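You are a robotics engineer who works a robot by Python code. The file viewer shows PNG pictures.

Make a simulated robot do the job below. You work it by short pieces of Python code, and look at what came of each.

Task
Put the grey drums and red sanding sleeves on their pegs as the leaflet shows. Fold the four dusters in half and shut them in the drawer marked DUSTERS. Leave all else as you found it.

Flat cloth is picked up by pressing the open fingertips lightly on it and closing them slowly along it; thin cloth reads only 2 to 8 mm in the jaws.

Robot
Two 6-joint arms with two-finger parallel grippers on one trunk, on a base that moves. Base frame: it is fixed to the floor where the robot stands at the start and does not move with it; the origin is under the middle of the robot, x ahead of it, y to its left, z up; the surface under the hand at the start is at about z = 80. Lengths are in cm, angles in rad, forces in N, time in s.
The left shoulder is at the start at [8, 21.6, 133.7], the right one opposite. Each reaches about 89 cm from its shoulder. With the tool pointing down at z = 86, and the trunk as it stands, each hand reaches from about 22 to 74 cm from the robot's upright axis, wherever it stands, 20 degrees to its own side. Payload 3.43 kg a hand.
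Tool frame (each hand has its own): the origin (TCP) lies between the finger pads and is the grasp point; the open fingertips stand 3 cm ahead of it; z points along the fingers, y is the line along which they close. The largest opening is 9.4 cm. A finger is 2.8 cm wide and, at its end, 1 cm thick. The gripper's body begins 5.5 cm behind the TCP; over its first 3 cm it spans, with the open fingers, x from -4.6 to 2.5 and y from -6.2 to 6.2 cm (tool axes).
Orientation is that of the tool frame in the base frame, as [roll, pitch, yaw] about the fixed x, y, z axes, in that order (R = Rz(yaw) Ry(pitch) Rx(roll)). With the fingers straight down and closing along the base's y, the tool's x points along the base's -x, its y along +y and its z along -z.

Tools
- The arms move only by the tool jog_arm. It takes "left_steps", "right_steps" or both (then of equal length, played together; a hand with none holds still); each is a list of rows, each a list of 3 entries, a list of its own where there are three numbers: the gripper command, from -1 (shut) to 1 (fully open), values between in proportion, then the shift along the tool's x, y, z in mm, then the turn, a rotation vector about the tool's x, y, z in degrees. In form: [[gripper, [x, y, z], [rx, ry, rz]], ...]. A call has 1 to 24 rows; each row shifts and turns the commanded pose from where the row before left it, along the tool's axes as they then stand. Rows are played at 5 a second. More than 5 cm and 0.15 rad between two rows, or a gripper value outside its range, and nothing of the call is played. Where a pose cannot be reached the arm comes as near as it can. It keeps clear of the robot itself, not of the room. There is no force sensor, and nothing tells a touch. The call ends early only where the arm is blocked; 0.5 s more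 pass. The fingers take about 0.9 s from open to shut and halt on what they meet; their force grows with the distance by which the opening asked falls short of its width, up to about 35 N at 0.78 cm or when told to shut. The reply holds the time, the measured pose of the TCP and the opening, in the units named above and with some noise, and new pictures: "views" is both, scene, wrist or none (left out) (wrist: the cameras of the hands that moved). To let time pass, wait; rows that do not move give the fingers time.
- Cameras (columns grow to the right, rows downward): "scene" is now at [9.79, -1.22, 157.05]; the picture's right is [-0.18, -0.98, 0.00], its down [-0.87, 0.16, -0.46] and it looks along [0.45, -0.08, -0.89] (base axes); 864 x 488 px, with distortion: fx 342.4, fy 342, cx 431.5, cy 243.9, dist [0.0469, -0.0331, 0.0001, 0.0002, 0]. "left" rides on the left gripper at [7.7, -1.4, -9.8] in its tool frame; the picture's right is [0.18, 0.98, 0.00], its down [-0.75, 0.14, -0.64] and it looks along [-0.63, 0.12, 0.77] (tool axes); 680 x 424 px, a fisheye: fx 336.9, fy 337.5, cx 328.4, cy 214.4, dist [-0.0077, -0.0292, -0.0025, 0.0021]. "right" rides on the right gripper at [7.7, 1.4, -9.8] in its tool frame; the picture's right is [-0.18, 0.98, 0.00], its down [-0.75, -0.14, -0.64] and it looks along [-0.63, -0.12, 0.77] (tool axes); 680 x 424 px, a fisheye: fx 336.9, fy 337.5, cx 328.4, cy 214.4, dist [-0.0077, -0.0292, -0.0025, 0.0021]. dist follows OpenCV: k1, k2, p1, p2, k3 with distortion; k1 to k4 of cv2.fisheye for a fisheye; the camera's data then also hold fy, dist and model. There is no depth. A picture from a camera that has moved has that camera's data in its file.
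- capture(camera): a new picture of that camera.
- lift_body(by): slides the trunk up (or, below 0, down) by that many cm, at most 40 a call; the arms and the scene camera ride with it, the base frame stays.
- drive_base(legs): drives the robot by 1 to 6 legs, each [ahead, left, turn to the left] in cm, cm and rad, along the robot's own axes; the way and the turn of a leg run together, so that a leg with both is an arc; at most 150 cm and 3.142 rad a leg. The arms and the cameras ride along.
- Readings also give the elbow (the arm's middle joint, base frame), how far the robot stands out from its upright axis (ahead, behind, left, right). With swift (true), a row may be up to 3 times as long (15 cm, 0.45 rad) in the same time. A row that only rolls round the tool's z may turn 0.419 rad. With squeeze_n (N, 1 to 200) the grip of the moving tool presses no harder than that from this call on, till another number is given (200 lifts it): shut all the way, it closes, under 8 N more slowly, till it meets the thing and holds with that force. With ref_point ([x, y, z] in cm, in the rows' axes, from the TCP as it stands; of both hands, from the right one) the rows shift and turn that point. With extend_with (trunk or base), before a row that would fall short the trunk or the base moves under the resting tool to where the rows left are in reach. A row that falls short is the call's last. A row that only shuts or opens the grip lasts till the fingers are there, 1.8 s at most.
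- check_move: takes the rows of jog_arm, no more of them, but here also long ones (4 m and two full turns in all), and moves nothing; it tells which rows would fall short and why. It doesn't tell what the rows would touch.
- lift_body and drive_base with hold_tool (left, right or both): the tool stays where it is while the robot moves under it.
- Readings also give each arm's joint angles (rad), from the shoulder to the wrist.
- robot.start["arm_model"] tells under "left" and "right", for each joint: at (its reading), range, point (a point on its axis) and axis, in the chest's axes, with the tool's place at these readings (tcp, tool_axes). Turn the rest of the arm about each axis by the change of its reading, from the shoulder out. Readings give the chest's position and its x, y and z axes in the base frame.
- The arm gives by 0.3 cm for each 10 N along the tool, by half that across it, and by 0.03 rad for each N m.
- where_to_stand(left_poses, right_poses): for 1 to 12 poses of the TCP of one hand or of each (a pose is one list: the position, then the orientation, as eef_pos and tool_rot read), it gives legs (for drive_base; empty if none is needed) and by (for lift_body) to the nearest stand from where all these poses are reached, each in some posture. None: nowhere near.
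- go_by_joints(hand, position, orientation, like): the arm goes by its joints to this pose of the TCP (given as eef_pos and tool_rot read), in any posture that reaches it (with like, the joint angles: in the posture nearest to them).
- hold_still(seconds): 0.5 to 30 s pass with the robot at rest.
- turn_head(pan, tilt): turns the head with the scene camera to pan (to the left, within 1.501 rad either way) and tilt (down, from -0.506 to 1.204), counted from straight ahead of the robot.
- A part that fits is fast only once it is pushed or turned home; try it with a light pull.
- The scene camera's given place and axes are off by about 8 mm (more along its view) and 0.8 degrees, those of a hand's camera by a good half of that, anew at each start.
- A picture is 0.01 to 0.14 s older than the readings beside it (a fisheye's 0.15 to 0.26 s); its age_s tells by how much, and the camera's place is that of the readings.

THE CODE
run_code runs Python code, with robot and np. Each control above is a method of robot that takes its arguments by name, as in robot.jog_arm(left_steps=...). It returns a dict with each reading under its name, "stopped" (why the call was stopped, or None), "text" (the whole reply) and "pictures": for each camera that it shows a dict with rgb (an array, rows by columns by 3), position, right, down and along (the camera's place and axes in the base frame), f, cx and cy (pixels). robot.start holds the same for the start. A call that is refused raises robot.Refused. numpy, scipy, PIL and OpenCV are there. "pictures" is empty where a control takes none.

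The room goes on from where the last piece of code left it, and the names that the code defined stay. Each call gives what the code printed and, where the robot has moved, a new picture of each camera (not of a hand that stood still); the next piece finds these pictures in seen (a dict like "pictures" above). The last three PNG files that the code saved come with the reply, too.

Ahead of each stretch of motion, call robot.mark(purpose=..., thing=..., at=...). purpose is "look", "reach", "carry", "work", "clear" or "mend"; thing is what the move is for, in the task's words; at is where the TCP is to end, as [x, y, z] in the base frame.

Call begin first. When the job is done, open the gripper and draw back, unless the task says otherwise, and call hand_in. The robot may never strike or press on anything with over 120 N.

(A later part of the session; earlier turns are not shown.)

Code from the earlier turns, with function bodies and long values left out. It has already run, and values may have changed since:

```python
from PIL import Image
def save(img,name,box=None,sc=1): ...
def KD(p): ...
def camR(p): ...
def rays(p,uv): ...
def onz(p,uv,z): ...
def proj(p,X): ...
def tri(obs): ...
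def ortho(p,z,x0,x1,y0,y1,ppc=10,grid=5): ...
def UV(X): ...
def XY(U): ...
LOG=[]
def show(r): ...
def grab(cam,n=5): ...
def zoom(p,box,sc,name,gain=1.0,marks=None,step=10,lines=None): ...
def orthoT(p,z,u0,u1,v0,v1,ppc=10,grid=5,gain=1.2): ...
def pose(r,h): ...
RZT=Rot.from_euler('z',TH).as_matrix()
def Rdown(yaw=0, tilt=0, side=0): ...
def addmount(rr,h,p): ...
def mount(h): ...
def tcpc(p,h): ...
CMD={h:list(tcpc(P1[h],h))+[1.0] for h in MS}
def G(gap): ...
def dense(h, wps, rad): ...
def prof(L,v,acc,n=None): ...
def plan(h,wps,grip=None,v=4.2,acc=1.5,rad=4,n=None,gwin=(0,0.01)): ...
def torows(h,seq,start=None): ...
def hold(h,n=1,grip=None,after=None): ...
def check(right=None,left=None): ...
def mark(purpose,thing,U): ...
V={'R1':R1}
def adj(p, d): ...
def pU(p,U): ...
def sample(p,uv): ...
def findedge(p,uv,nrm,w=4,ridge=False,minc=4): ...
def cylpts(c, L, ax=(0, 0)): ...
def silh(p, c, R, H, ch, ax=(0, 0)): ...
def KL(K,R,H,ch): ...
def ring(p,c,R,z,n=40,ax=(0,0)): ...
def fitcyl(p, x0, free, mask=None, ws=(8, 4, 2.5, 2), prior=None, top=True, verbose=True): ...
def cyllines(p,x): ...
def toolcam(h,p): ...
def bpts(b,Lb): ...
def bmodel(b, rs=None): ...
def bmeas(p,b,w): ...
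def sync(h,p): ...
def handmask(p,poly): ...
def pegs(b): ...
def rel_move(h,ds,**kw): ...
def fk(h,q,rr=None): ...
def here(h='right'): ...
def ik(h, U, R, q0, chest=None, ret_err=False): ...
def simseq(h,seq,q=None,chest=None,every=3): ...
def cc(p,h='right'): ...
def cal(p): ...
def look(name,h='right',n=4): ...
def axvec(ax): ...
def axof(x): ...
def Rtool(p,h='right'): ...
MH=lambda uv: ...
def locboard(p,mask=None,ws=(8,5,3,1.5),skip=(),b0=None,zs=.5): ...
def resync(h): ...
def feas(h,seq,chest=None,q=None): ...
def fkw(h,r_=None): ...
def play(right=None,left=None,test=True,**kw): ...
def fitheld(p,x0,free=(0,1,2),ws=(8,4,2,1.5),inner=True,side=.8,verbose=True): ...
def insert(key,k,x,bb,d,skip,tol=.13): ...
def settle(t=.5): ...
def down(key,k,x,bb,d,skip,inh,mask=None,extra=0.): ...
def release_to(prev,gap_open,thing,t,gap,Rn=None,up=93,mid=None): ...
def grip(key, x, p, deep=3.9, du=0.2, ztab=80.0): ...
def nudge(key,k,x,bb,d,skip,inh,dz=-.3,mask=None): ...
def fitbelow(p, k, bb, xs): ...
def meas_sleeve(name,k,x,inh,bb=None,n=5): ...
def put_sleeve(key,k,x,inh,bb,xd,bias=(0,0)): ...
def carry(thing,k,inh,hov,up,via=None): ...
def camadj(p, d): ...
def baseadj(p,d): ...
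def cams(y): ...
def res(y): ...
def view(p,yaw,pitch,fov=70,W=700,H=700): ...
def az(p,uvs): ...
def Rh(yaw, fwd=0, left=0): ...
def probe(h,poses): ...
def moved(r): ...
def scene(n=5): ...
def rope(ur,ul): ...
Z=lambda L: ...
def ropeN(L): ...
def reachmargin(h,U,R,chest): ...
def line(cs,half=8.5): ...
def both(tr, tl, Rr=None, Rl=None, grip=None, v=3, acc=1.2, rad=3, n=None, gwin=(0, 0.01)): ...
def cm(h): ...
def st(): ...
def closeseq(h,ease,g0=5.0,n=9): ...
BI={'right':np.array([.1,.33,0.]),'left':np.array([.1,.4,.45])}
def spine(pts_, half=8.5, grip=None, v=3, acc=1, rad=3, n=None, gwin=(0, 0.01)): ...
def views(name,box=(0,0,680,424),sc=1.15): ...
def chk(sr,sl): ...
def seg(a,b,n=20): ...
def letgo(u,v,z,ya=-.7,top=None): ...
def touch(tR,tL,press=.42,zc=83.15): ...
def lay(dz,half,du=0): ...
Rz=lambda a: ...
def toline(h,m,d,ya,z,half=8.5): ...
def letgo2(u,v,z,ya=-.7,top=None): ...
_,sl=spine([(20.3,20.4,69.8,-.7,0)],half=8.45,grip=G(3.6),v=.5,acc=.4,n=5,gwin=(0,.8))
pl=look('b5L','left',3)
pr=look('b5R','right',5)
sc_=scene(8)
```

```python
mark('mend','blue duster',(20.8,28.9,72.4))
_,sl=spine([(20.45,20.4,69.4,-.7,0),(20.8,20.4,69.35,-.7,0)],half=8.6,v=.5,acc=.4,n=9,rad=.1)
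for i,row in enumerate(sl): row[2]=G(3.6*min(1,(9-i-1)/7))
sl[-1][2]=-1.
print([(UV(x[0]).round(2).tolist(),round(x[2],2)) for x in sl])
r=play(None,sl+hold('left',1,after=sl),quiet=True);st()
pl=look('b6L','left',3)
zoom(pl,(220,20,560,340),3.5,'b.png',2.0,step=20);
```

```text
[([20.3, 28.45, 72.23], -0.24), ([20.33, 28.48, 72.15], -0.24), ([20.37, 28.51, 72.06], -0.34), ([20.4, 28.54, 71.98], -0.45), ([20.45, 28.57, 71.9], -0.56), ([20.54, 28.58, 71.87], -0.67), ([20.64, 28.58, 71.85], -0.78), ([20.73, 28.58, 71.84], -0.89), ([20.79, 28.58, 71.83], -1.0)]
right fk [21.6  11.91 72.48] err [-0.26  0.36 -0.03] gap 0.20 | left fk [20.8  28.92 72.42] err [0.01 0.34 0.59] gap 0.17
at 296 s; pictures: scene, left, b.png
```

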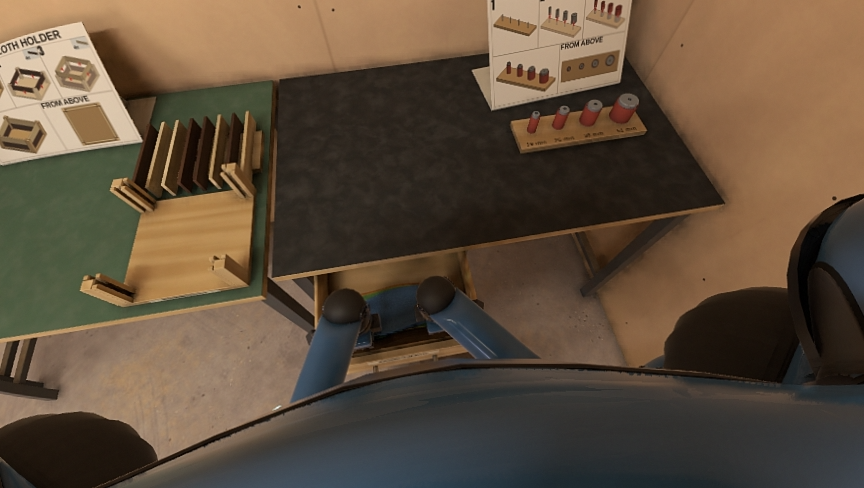

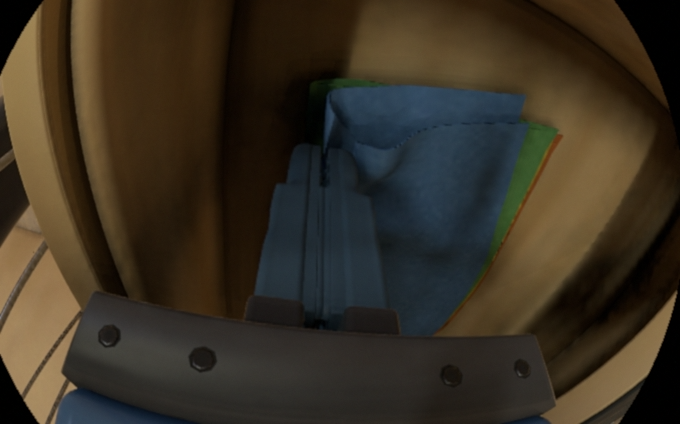

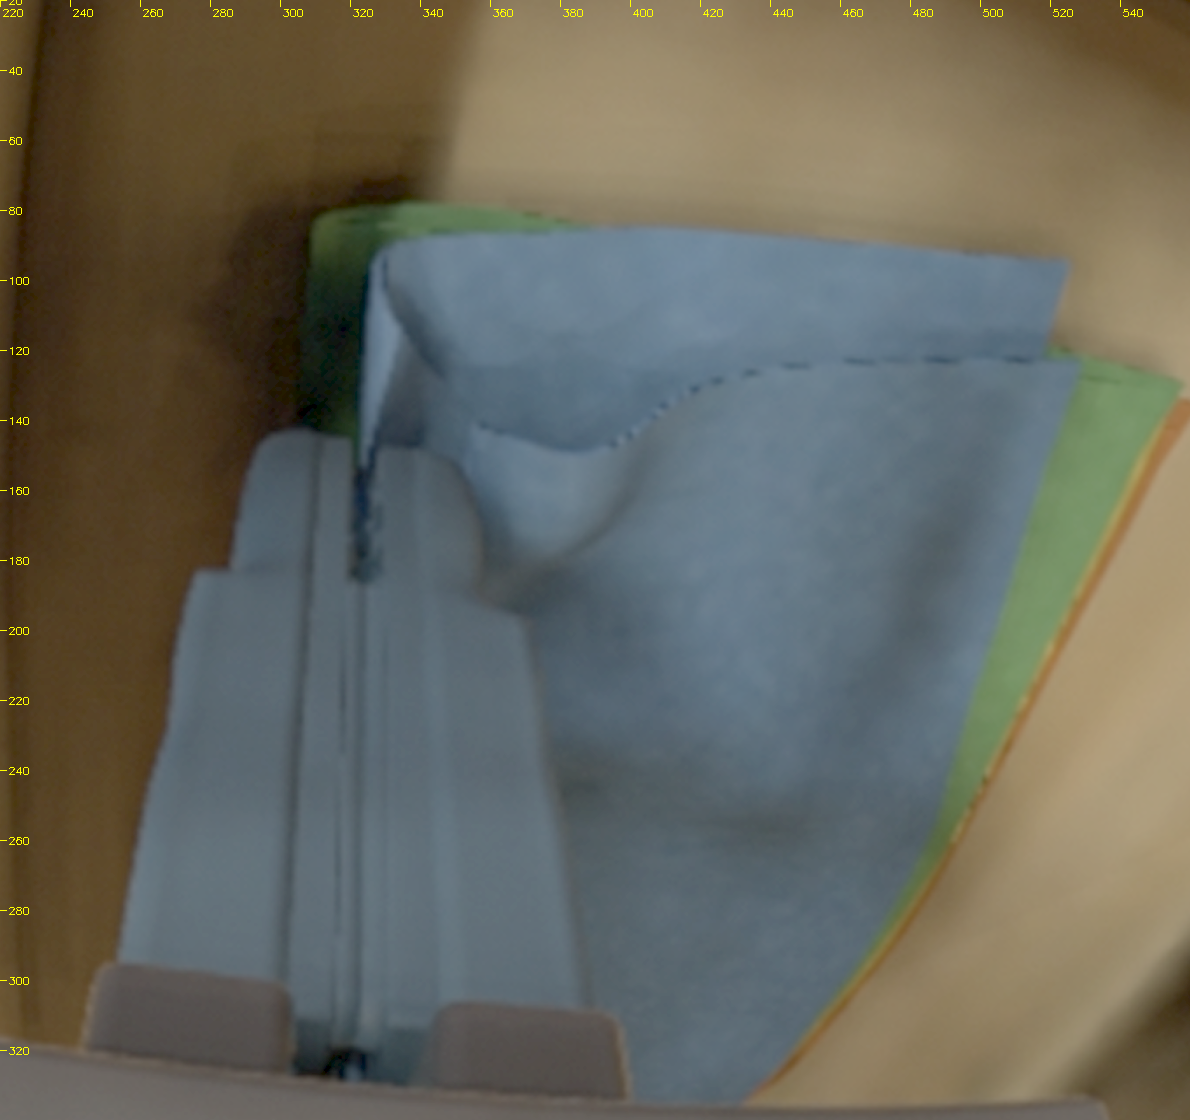

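```python
mark('mend','blue duster',(30.7,20.4,83))
sr,sl=spine([(22.6,20.45,72,.5,7),(26.5,20.45,76.6,0,15),(31.3,20.45,80.6,-.7,21)],half=8.55,v=1.4,acc=.4,rad=2)
r=play(sr+hold('right',1,after=sr),sl+hold('left',1,after=sl),quiet=True);st()
pl,pr=views('b7')
Image.fromarray(np.hstack([zoom(pl,(230,0,430,220),3.6,None,1.7,step=20),zoom(pr,(230,0,430,220),3.6,None,1.9,step=20)])).save('b.png')
```

```text
right fk [30.3  11.9  83.36] err [-0.04  0.39 -0.07] gap 0.20 | left fk [30.19 28.99 83.4 ] err [-0.02  0.39  0.52] gap 0.17
at 300 s; pictures: scene, right, left, a.png, b.png
```

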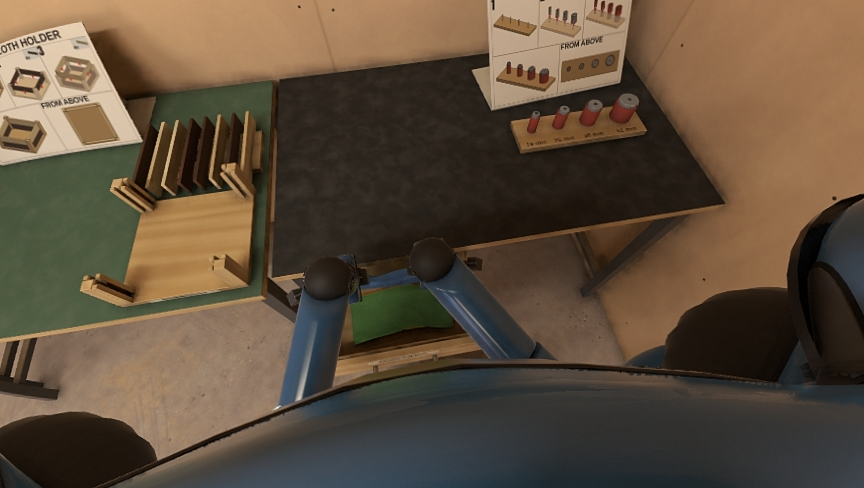

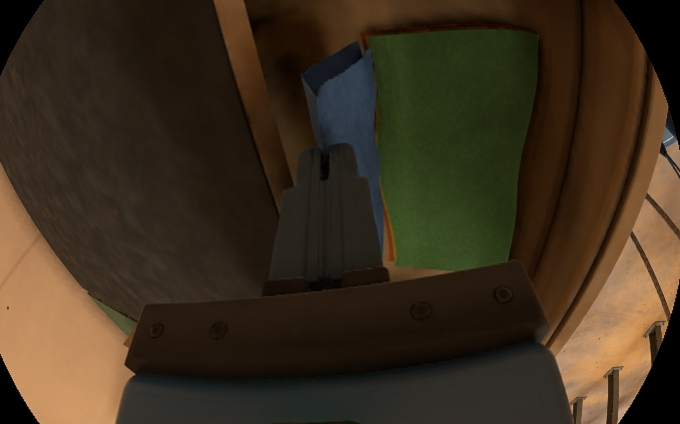

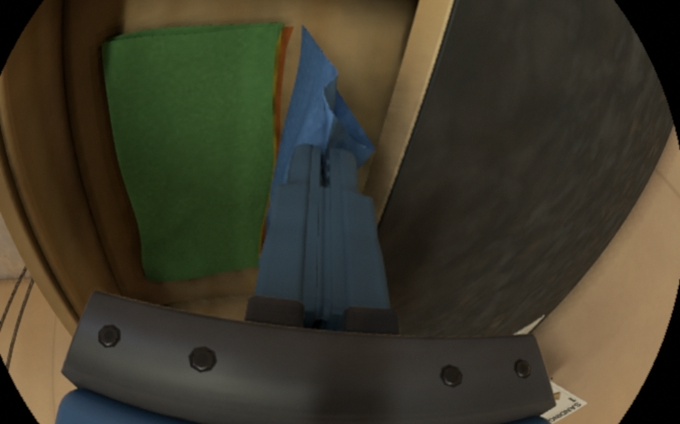

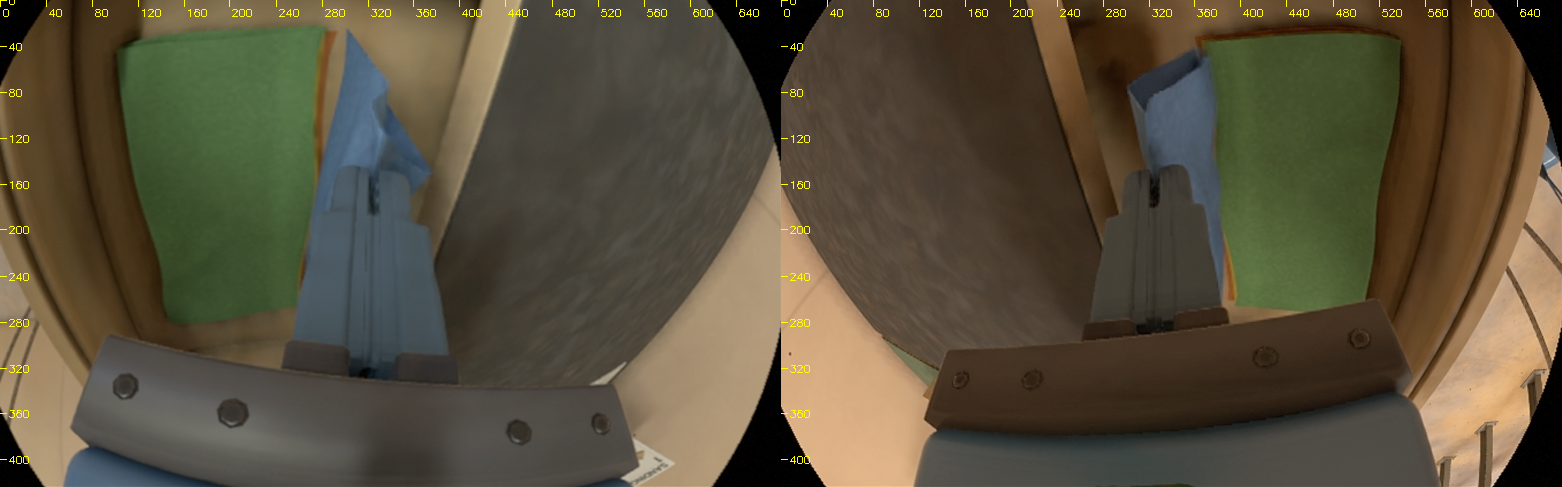

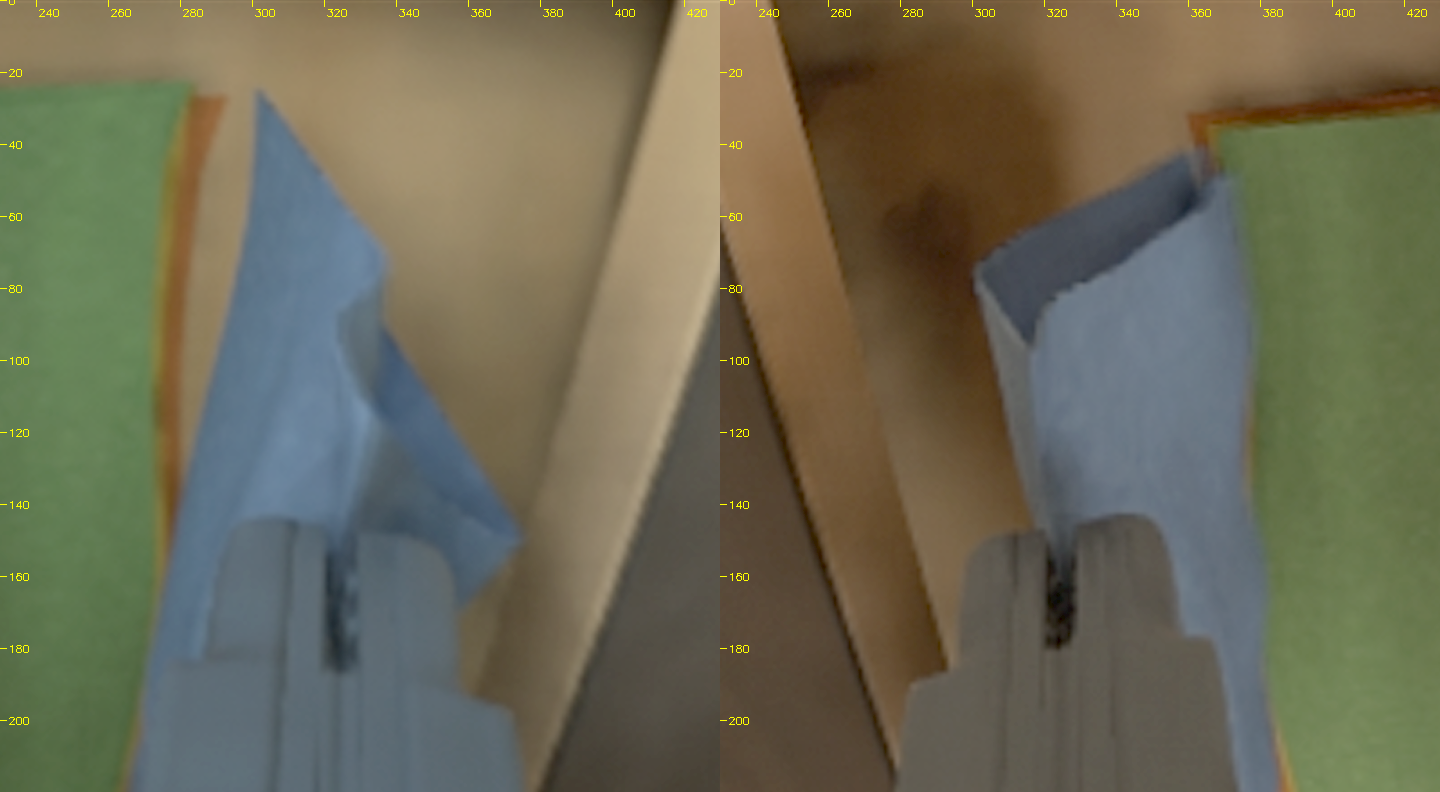

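```python
mark('work','blue duster',(21.2,20.4,72.5))
sr,sl=spine([(31.2,20.45,78.7,-.7,21),(27.4,20.45,75.6,-.7,15),(23.3,20.45,72,-.7,8),(21.4,20.45,69.6,-.7,4)],half=8.6,v=1.25,acc=.4,rad=1.2)
r=play(sr+hold('right',1,after=sr),sl+hold('left',1,after=sl),quiet=True);st()
pl=look('b8L','left',3);pr=look('b8R','right',4)
Image.fromarray(np.hstack([orthoT(pl,68.6,17,37,12,36,30,2,2.0),orthoT(pr,68.6,17,37,5,29,30,2,2.6)])).save('a.png')
zoom(pl,(240,40,560,340),3.5,'b.png',2.0,step=20);
```

```text
right fk [21.06 11.87 72.64] err [-0.24  0.41  0.02] gap 0.20 | left fk [21.22 28.94 72.54] err [0.04 0.31 0.46] gap 0.17
at 303 s; pictures: scene, right, left, a.png, b.png
```

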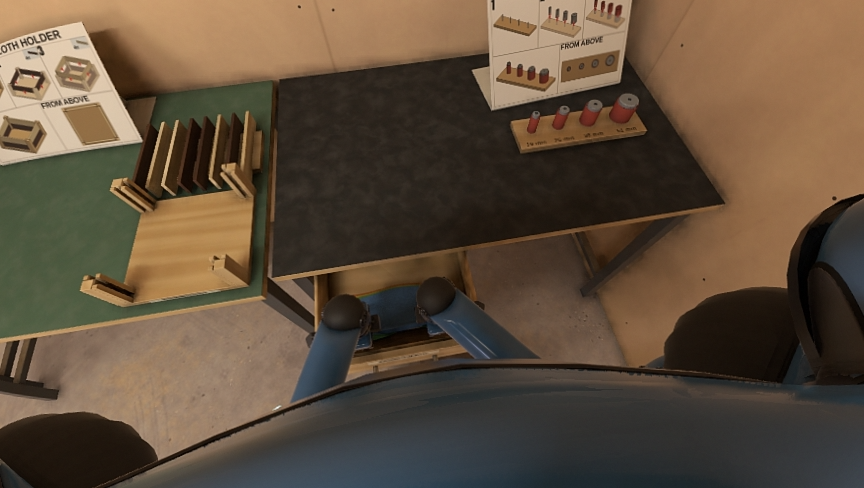

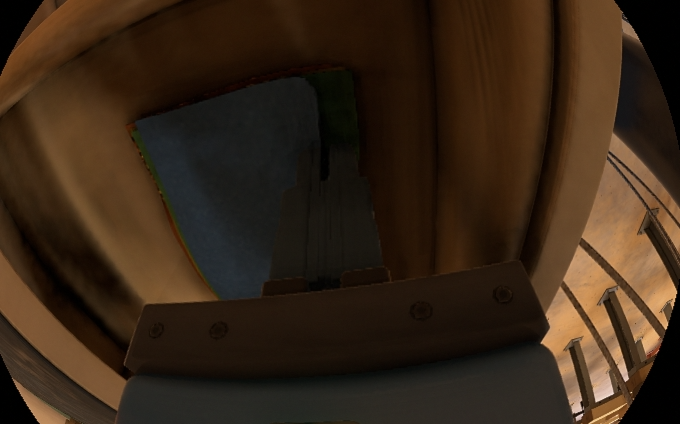

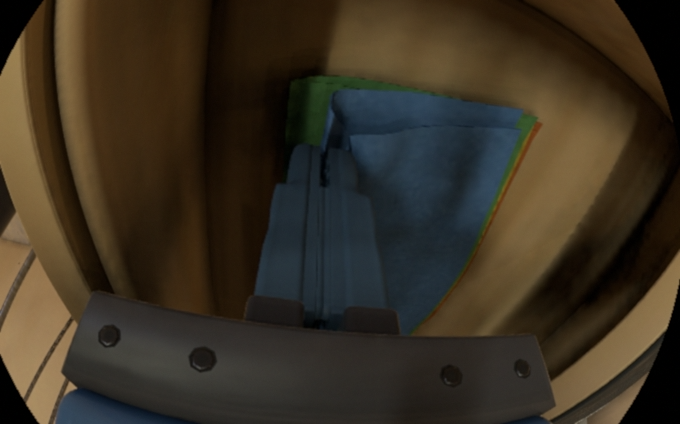

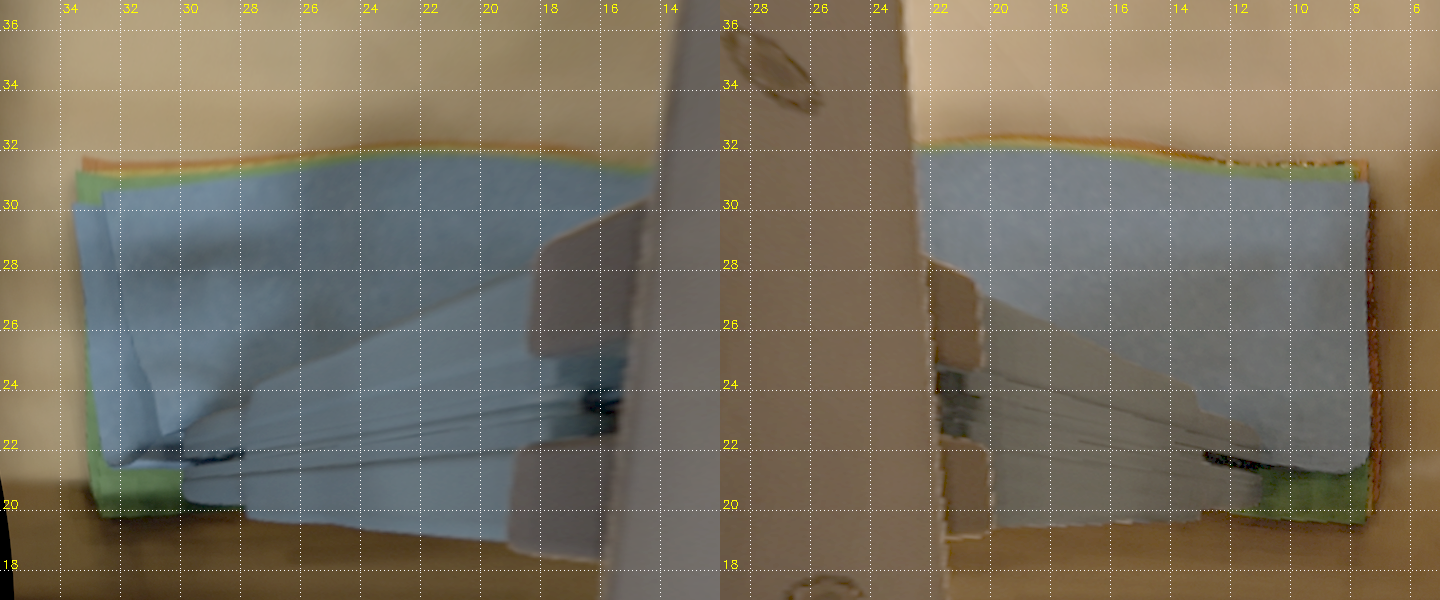

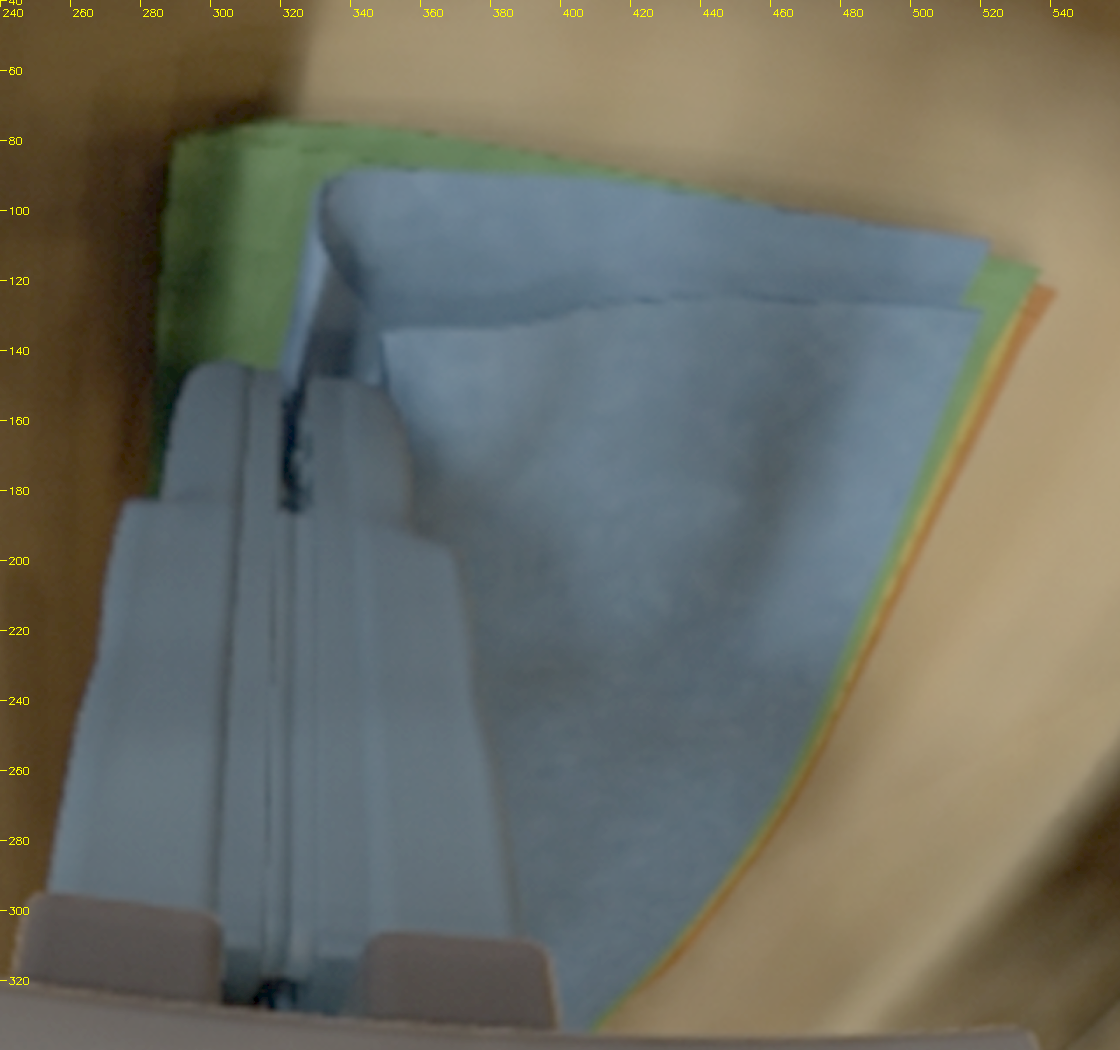

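```python
mark('clear','blue duster',(21,20.4,83))
a,b=spine([(20.2,20.45,69.75,-.7,0)],half=8.6,grip=G(2.6),v=.5,acc=.4,n=4,gwin=(0,.6))
keep={h:list(CMD[h]) for h in CMD}
CMD['right']=list(a[-1]);CMD['left']=list(b[-1])
try: c,d_=spine([(19.7,20.45,70.6,-.7,0),(19.9,20.45,74.5,-.7,3),(21.5,20.45,80,-.7,12)],half=8.6,v=2.5,acc=.55,rad=.9)
finally:
    for h in keep: CMD[h]=keep[h]
sr,sl=a+hold('right',1,after=a)+c,b+hold('left',1,after=b)+d_
r=play(sr+hold('right',1,after=sr),sl+hold('left',1,after=sl),quiet=True)
st();pl,pr=views('b9')
Image.fromarray(np.hstack([orthoT(pl,68.6,14,38,4,38,20,5,1.8),orthoT(pr,68.6,14,38,4,38,20,5,2.0)])).save('a.png')
zoom(pl,(200,0,460,200),4.5,'b.png',1.9,step=20);
```

```text
right fk [20.77 11.9  83.07] err [-0.22  0.44  0.11] gap 2.61 | left fk [20.91 29.02 82.92] err [0.05 0.38 0.51] gap 2.60
at 307 s; pictures: scene, right, left, a.png, b.png
```

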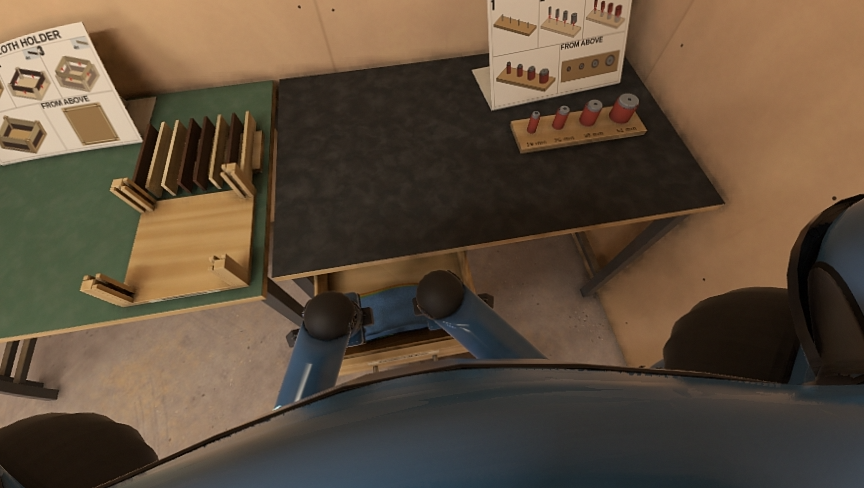

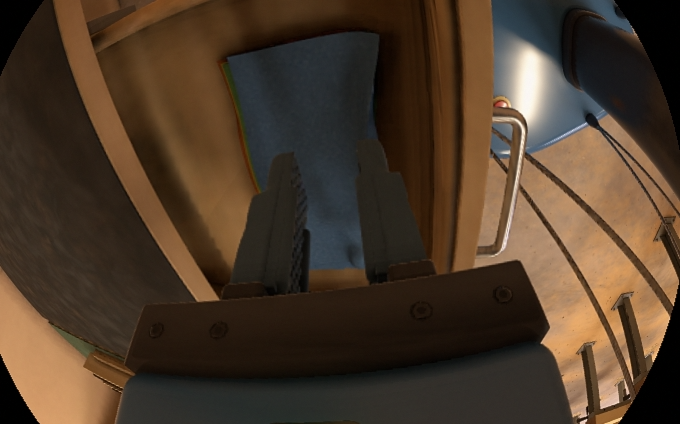

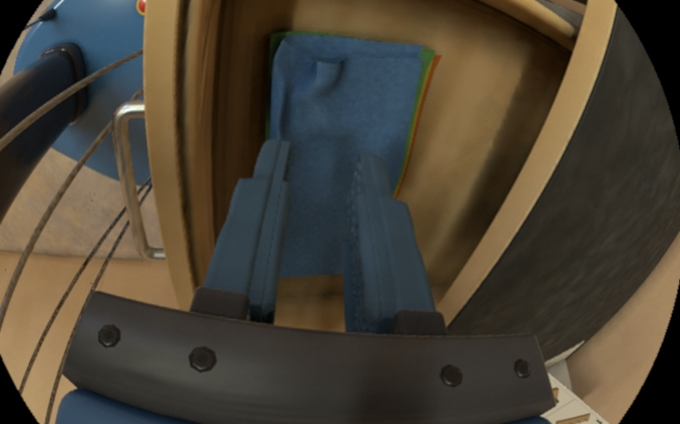

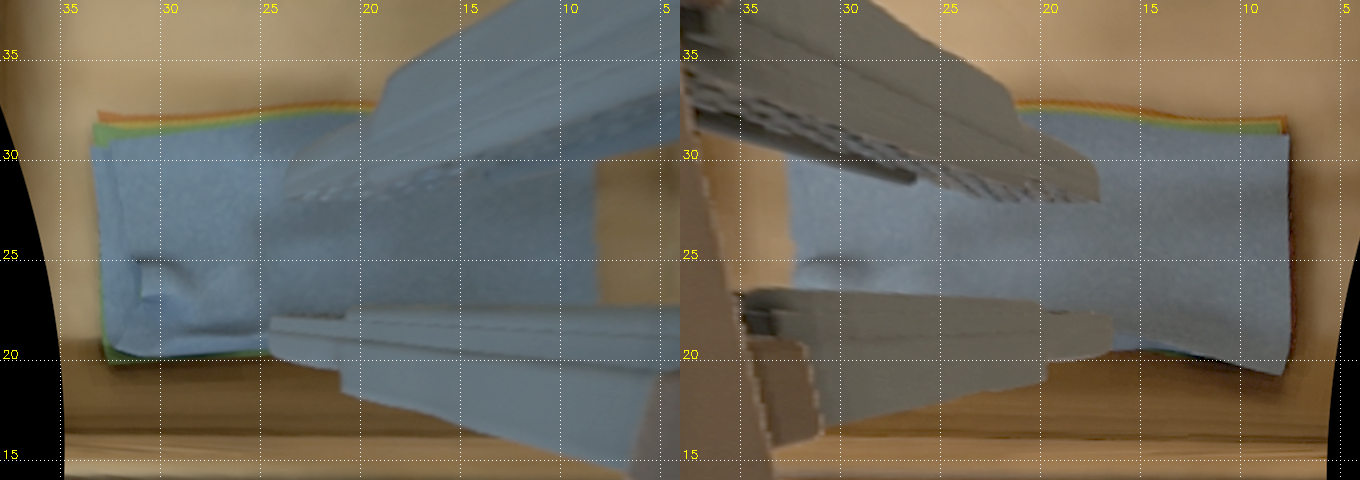

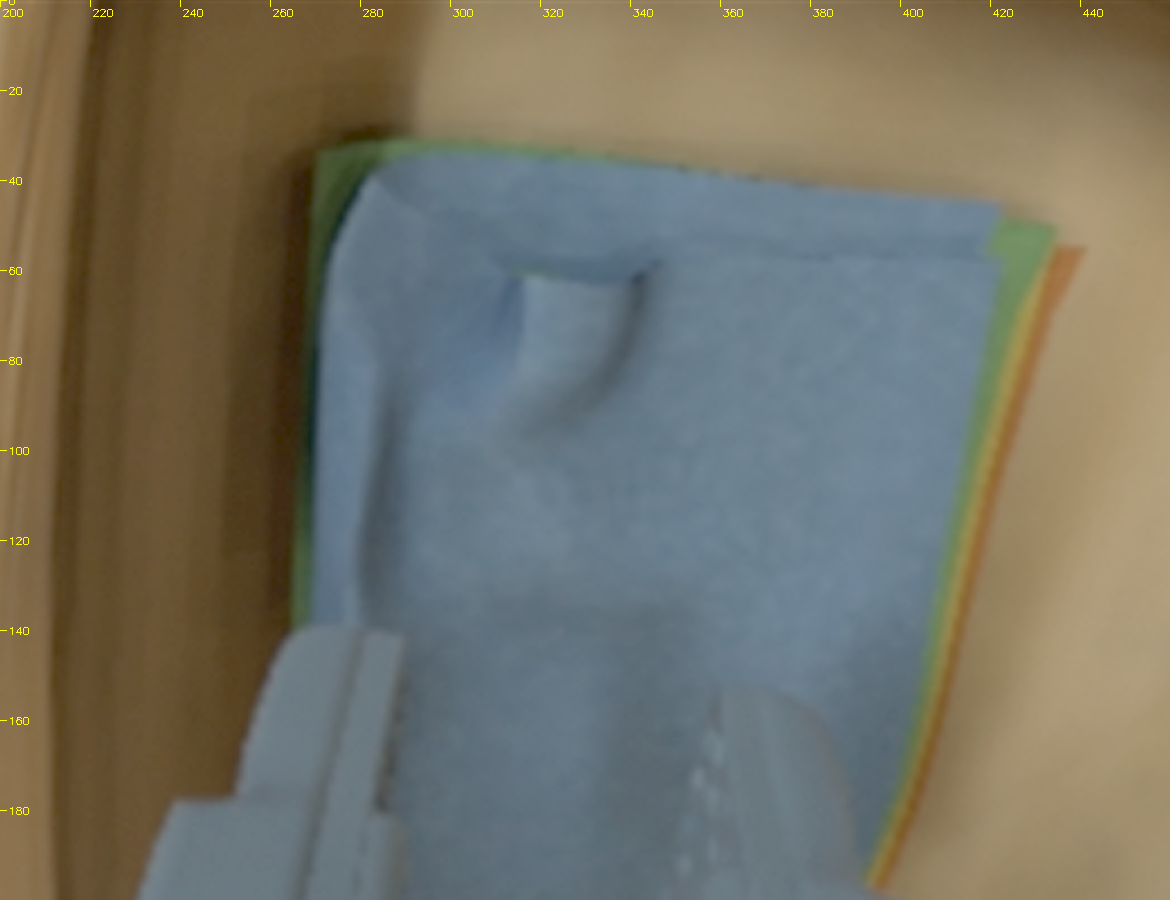

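```python
zoom(pr,(200,10,440,290),4,'b.png',2.4,step=20)
X,e=tri([(pl,np.array([316.,61])),(pr,np.array([351.,255]))]);print('pucker',UV(X),e)
def tipP(h,u,v,z,ln):
    sg=1 if h=='left' else -1
    R=Rz(-.7)@Rh(-90*sg,ln);return (np.array([u,v,z])-3*(RZT.T@R[:,2])-BI[h],R)
for vv in (29,31):
  for ln in (0,6,12):
    w=[tipP('left',15,vv,80,ln+4),tipP('left',10.4,vv,79.3,ln),tipP('left',10.4,vv,74.5,ln)]
    sl=plan('left',w,-1,3,1,2,gwin=(0,.6))
    print(vv,ln,feas('left',sl),robot.check_move(left_steps=torows('left',sl))['text'][:200])
q=simseq('left',sl)
# drawer front as it stands now
print('panel top outer edge',UV(onz(pl,[(143,60),(147,200)],77.3)).round(1).tolist(),UV(onz(pr,[(492,60),(484,200)],77.3)).round(1).tolist())
```

```text
pucker [24.15 30.69 67.98] [[11.8, 2.8], [7.7, -1.0]]
29 0 [] every row is in reach
29 6 [] every row is in reach
29 12 [] every row is in reach
31 0 [] every row is in reach
31 6 [] every row is in reach
31 12 [] every row is in reach
0 [20.2 28.8 82.4] [-0.48 -0.43  0.    2.29 -0.1  -1.67 -1.11] err 0.00 dq 0.03
3 [13.3 30.5 82.2] [-0.65 -0.67  0.    2.4  -0.16 -1.52 -0.92] err 0.00 dq 0.10
6 [ 9.7 30.6 77.6] [-0.8  -0.73  0.    2.29 -0.15 -1.41 -0.75] err 0.00 dq 0.05
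7 [ 9.7 30.6 76.9] [-0.8  -0.72  0.    2.26 -0.15 -1.39 -0.75] err 0.00 dq 0.02
panel top outer edge [[13.9, 33.0, 77.3], [13.4, 25.6, 77.3]] [[13.4, 7.9, 77.3], [13.5, 16.1, 77.3]]
at 307 s; pictures: scene, b.png
```

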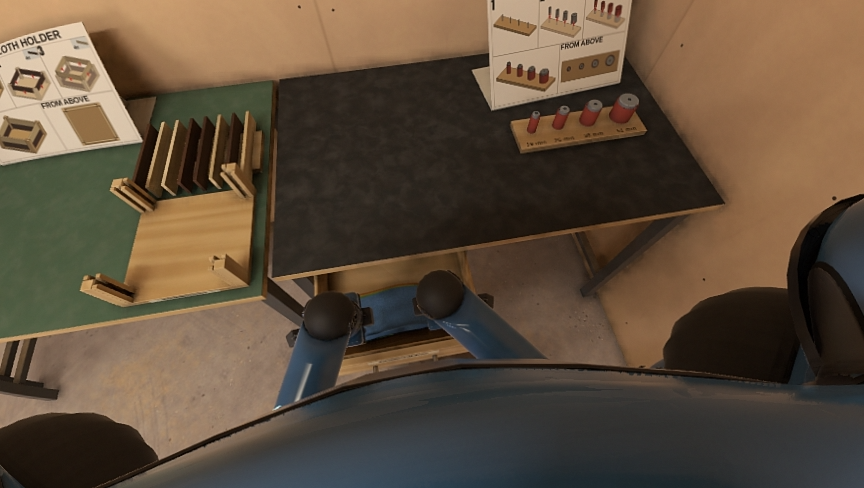

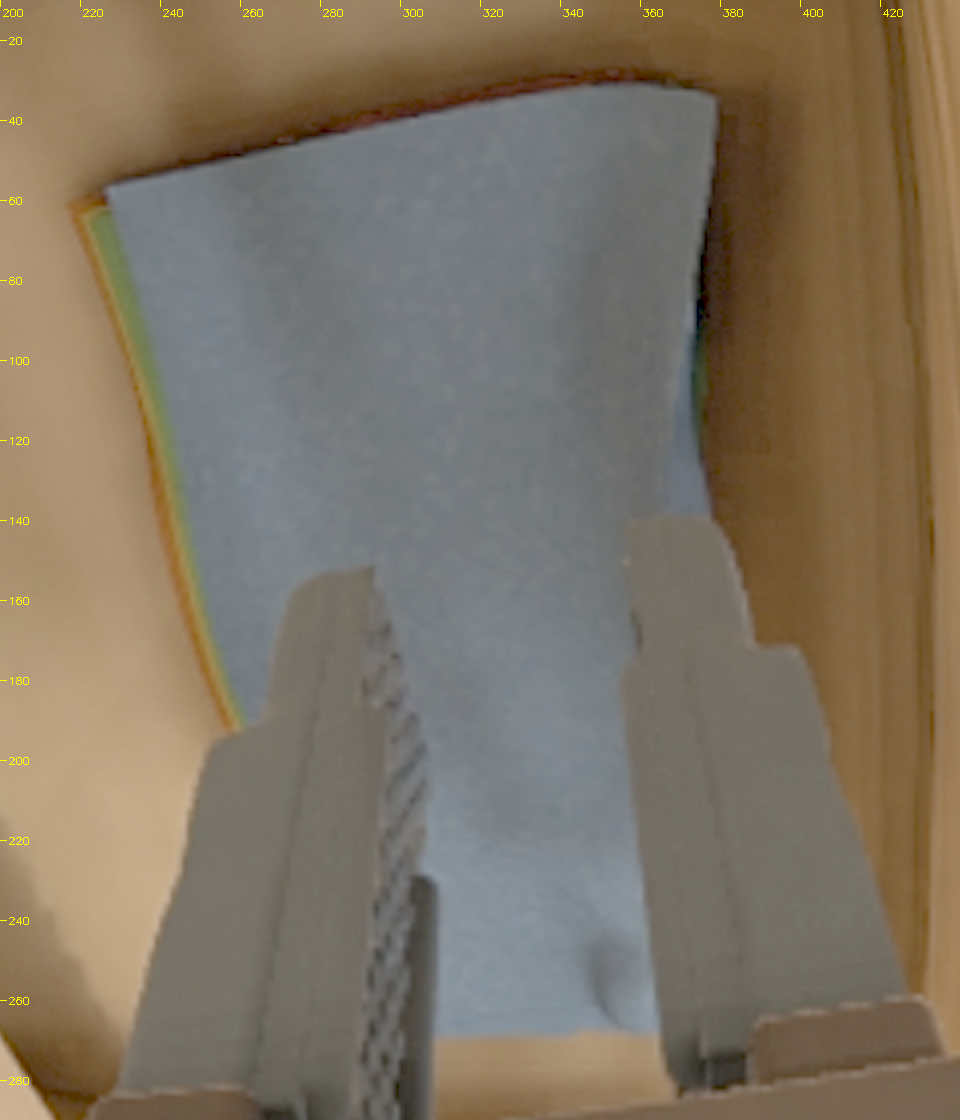

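```python
Image.fromarray(np.hstack([zoom(pl,(0,0,200,424),2.6,None,1.3,step=20),zoom(pr,(460,0,680,424),2.6,None,1.3,step=20)])).save('a.png')
print(UV(pl['position']),UV(pr['position']),LOG[-1]['stands out'])
```

```text
[18.13 36.7  91.07] [17.31  3.67 92.68] [34.3, 39.8, 33.3, 34.9]
at 307 s; pictures: a.png
```

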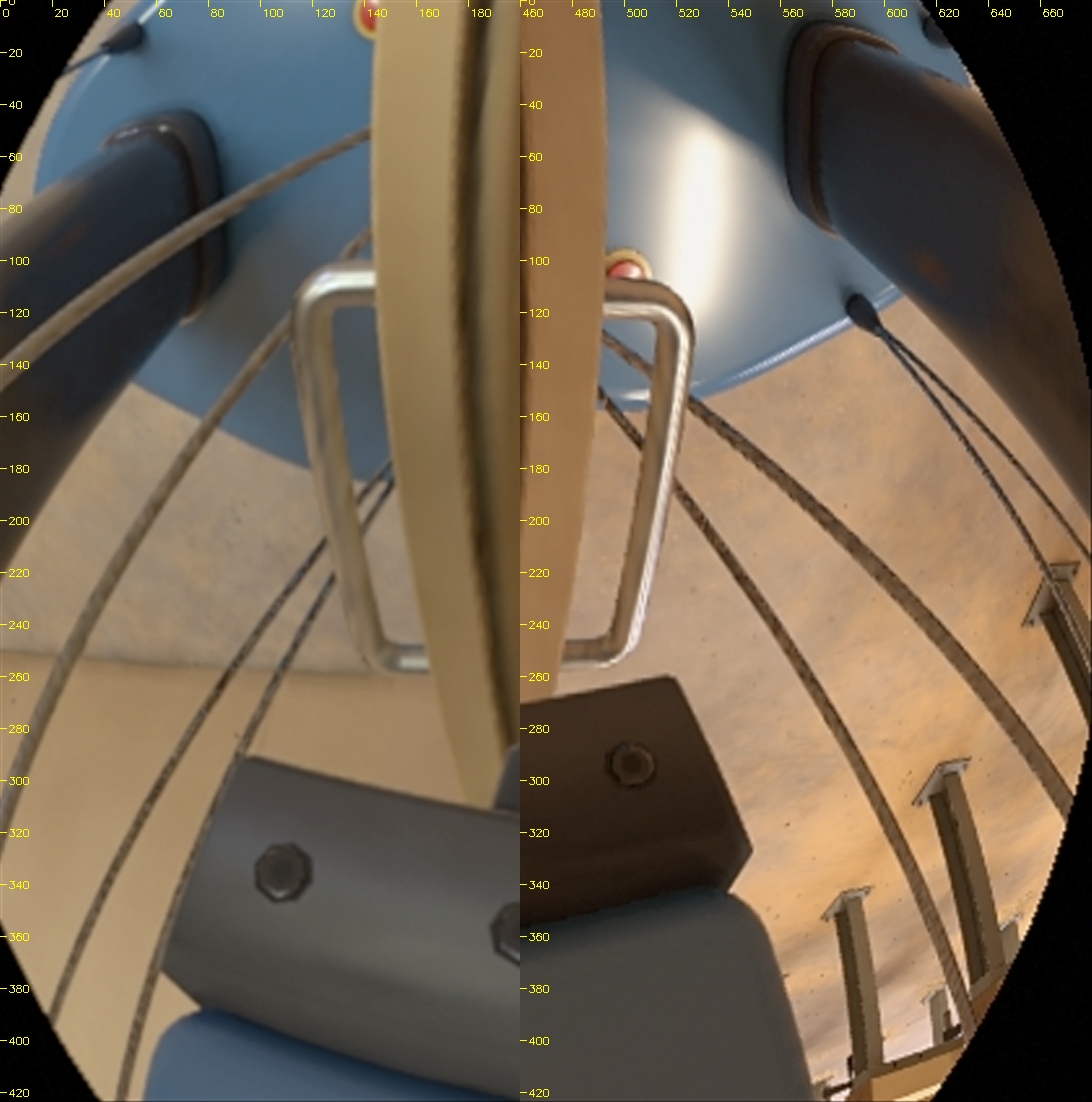

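```python
def plane(p,uv):
    d=rays(p,np.array(uv,float));n=np.linalg.svd(d)[2][-1];return n,n@p['position'],np.abs(d@n).max()
Ls={'A':[(142,52),(80,84),(40,113),(0,146)],'B':[(140,91),(110,126),(60,197),(25,258),(2,315)],'C':[(149,181),(125,210),(80,275),(45,335),(21,392)],'D':[(127,222),(93,285),(63,365),(47,420)]}
Rs={'a':[(493,130),(527,154),(580,202),(630,258),(668,310)],'b':[(492,152),(521,186),(560,241),(600,313),(632,395)]}
for k,a in Ls.items():
    for j,b in Rs.items():
        n1,d1,e1=plane(pl,a);n2,d2,e2=plane(pr,b)
        print(k,j,round(e1,3),round(e2,3),[UV(np.linalg.solve(np.array([n1,n2,[0,0,1]]),[d1,d2,z])).round(1).tolist() for z in(30,50,70,80,90)])
```

```text
A a 0.003 0.003 [[12.1, 27.2, 30.0], [4.6, 26.6, 50.0], [-2.9, 26.0, 70.0], [-6.6, 25.7, 80.0], [-10.4, 25.3, 90.0]]
A b 0.003 0.003 [[12.3, 27.3, 30.0], [7.3, 27.6, 50.0], [2.3, 28.0, 70.0], [-0.3, 28.2, 80.0], [-2.8, 28.3, 90.0]]
B a 0.004 0.003 [[12.3, 27.1, 30.0], [7.8, 24.2, 50.0], [3.3, 21.3, 70.0], [1.1, 19.8, 80.0], [-1.1, 18.4, 90.0]]
B b 0.004 0.003 [[12.4, 27.1, 30.0], [9.1, 25.4, 50.0], [5.9, 23.7, 70.0], [4.2, 22.8, 80.0], [2.6, 21.9, 90.0]]
C a 0.002 0.003 [[22.2, 19.6, 30.0], [15.1, 18.7, 50.0], [7.9, 17.8, 70.0], [4.3, 17.4, 80.0], [0.7, 17.0, 90.0]]
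C b 0.002 0.003 [[20.4, 17.6, 30.0], [14.9, 18.5, 50.0], [9.4, 19.5, 70.0], [6.6, 20.0, 80.0], [3.9, 20.5, 90.0]]
D a 0.003 0.003 [[19.5, 21.6, 30.0], [14.0, 19.5, 50.0], [8.5, 17.4, 70.0], [5.8, 16.3, 80.0], [3.0, 15.3, 90.0]]
D b 0.003 0.003 [[18.4, 20.0, 30.0], [14.1, 19.5, 50.0], [9.7, 19.1, 70.0], [7.6, 18.8, 80.0], [5.4, 18.6, 90.0]]
at 307 s; pictures: none, as the robot has not moved
```

```python
mark('reach','drawer marked DUSTERS',(10.2,32.5,77.3))
wl=[tipP('left',15,31.5,80.2,10),tipP('left',10.6,32.5,79.6,7),tipP('left',10.6,32.5,74.3,7)]
wr=[tipP('right',21,6,84,12),tipP('right',20,-4,85,12)]
n=max(len(plan('left',wl,-1,3,1,2)),len(plan('right',wr,1,3,1,3)))
sl=plan('left',wl,-1,3,1,2,n,gwin=(0,.45));sr=plan('right',wr,1,3,1,3,n,gwin=(.2,.9))
for p_,R_,g_ in sl: print((UV(p_)+3*RZT.T@R_[:,2]+BI['left']).round(1),round(g_,2),end=' ')
print();chk(sr,sl)
r=play(sr,sl,quiet=True);st()
pl=look('d0L','left',3)
print('panel top outer edge',UV(onz(pl,[(325,40)],77.3)).round(1))
sc_=scene(6);zoom(sc_,(280,240,510,390),5.5,'c.png',1.6,step=20);
```

```text
[21.1 29.3 80. ] -0.49 [19.7 29.8 80.1] -0.6 [17.6 30.5 80.1] -0.77 [15.2 31.4 80.1] -0.97 [12.7 32.  79.9] -1.0 [10.7 32.5 78.5] -1.0 [10.6 32.5 76.3] -1.0 [10.6 32.5 74.9] -1.0 [10.6 32.5 74.3] -1.0 
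9 [] [] every row is in reach
right fk [19.43 -3.91 88.03] err [-0.17  0.48  0.07] gap 9.16 | left fk [10.21 32.43 77.21] err [0.1  0.34 0.45] gap 0.00
panel top outer edge [[ 9.4 38.6 77.3]]
at 309 s; pictures: scene, right, left, c.png
```

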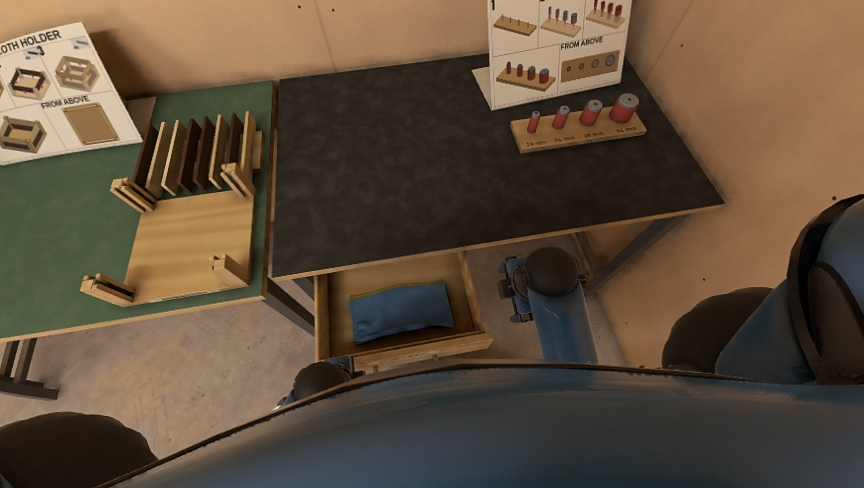

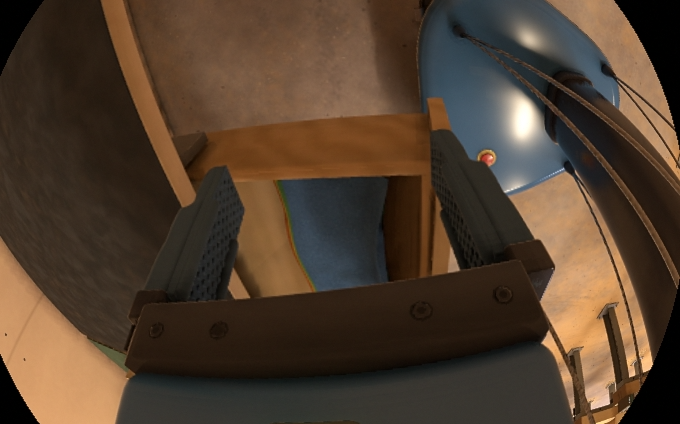

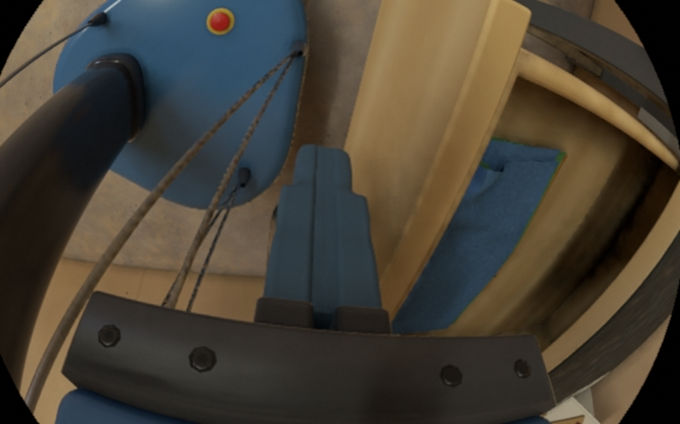

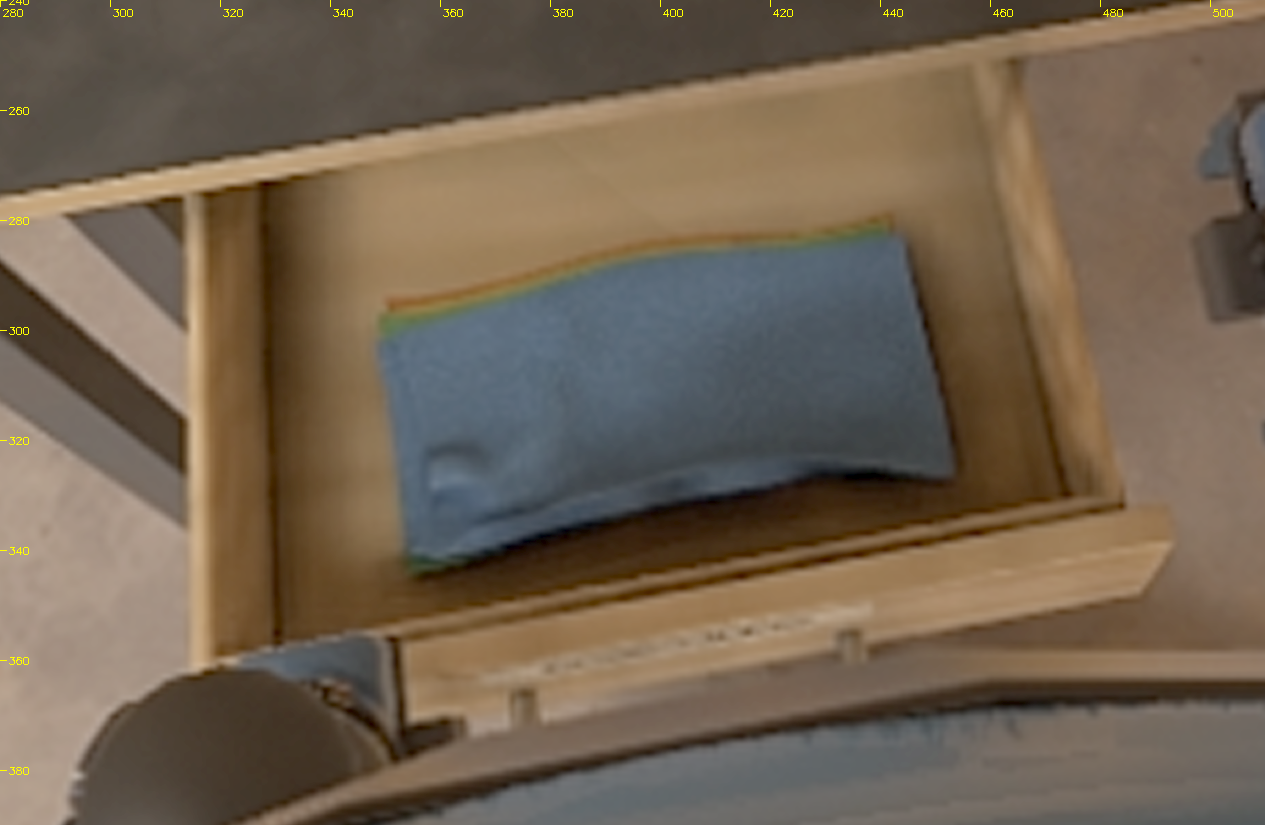

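```python
zoom(pl,(380,110,600,340),4.5,'b.png',2.0,step=10)
print(UV(pl['position']))
p9=V['b9L']
for z in (68.5,69.5,70.5,71.5):
    X=onz(p9,[(316,61),(283,90),(279,130),(422,58)],z);print(z,UV(X)[:,:2].round(1).tolist(),proj(pl,X).round(0).tolist())
```

```text
[ 8.13 40.12 85.55]
68.5 [[23.2, 30.9], [21.2, 28.5], [21.3, 25.3], [31.0, 32.5]] [[483.0, 165.0], [448.0, 190.0], [433.0, 223.0], [559.0, 163.0]]
69.5 [[22.9, 31.2], [21.0, 28.9], [21.1, 25.8], [30.4, 32.7]] [[489.0, 170.0], [454.0, 194.0], [439.0, 227.0], [563.0, 167.0]]
70.5 [[22.7, 31.4], [20.9, 29.3], [21.0, 26.3], [29.9, 32.9]] [[495.0, 175.0], [460.0, 199.0], [445.0, 232.0], [568.0, 172.0]]
71.5 [[22.5, 31.7], [20.8, 29.6], [20.9, 26.8], [29.3, 33.1]] [[501.0, 181.0], [467.0, 204.0], [451.0, 236.0], [572.0, 177.0]]
at 309 s; pictures: b.png
```

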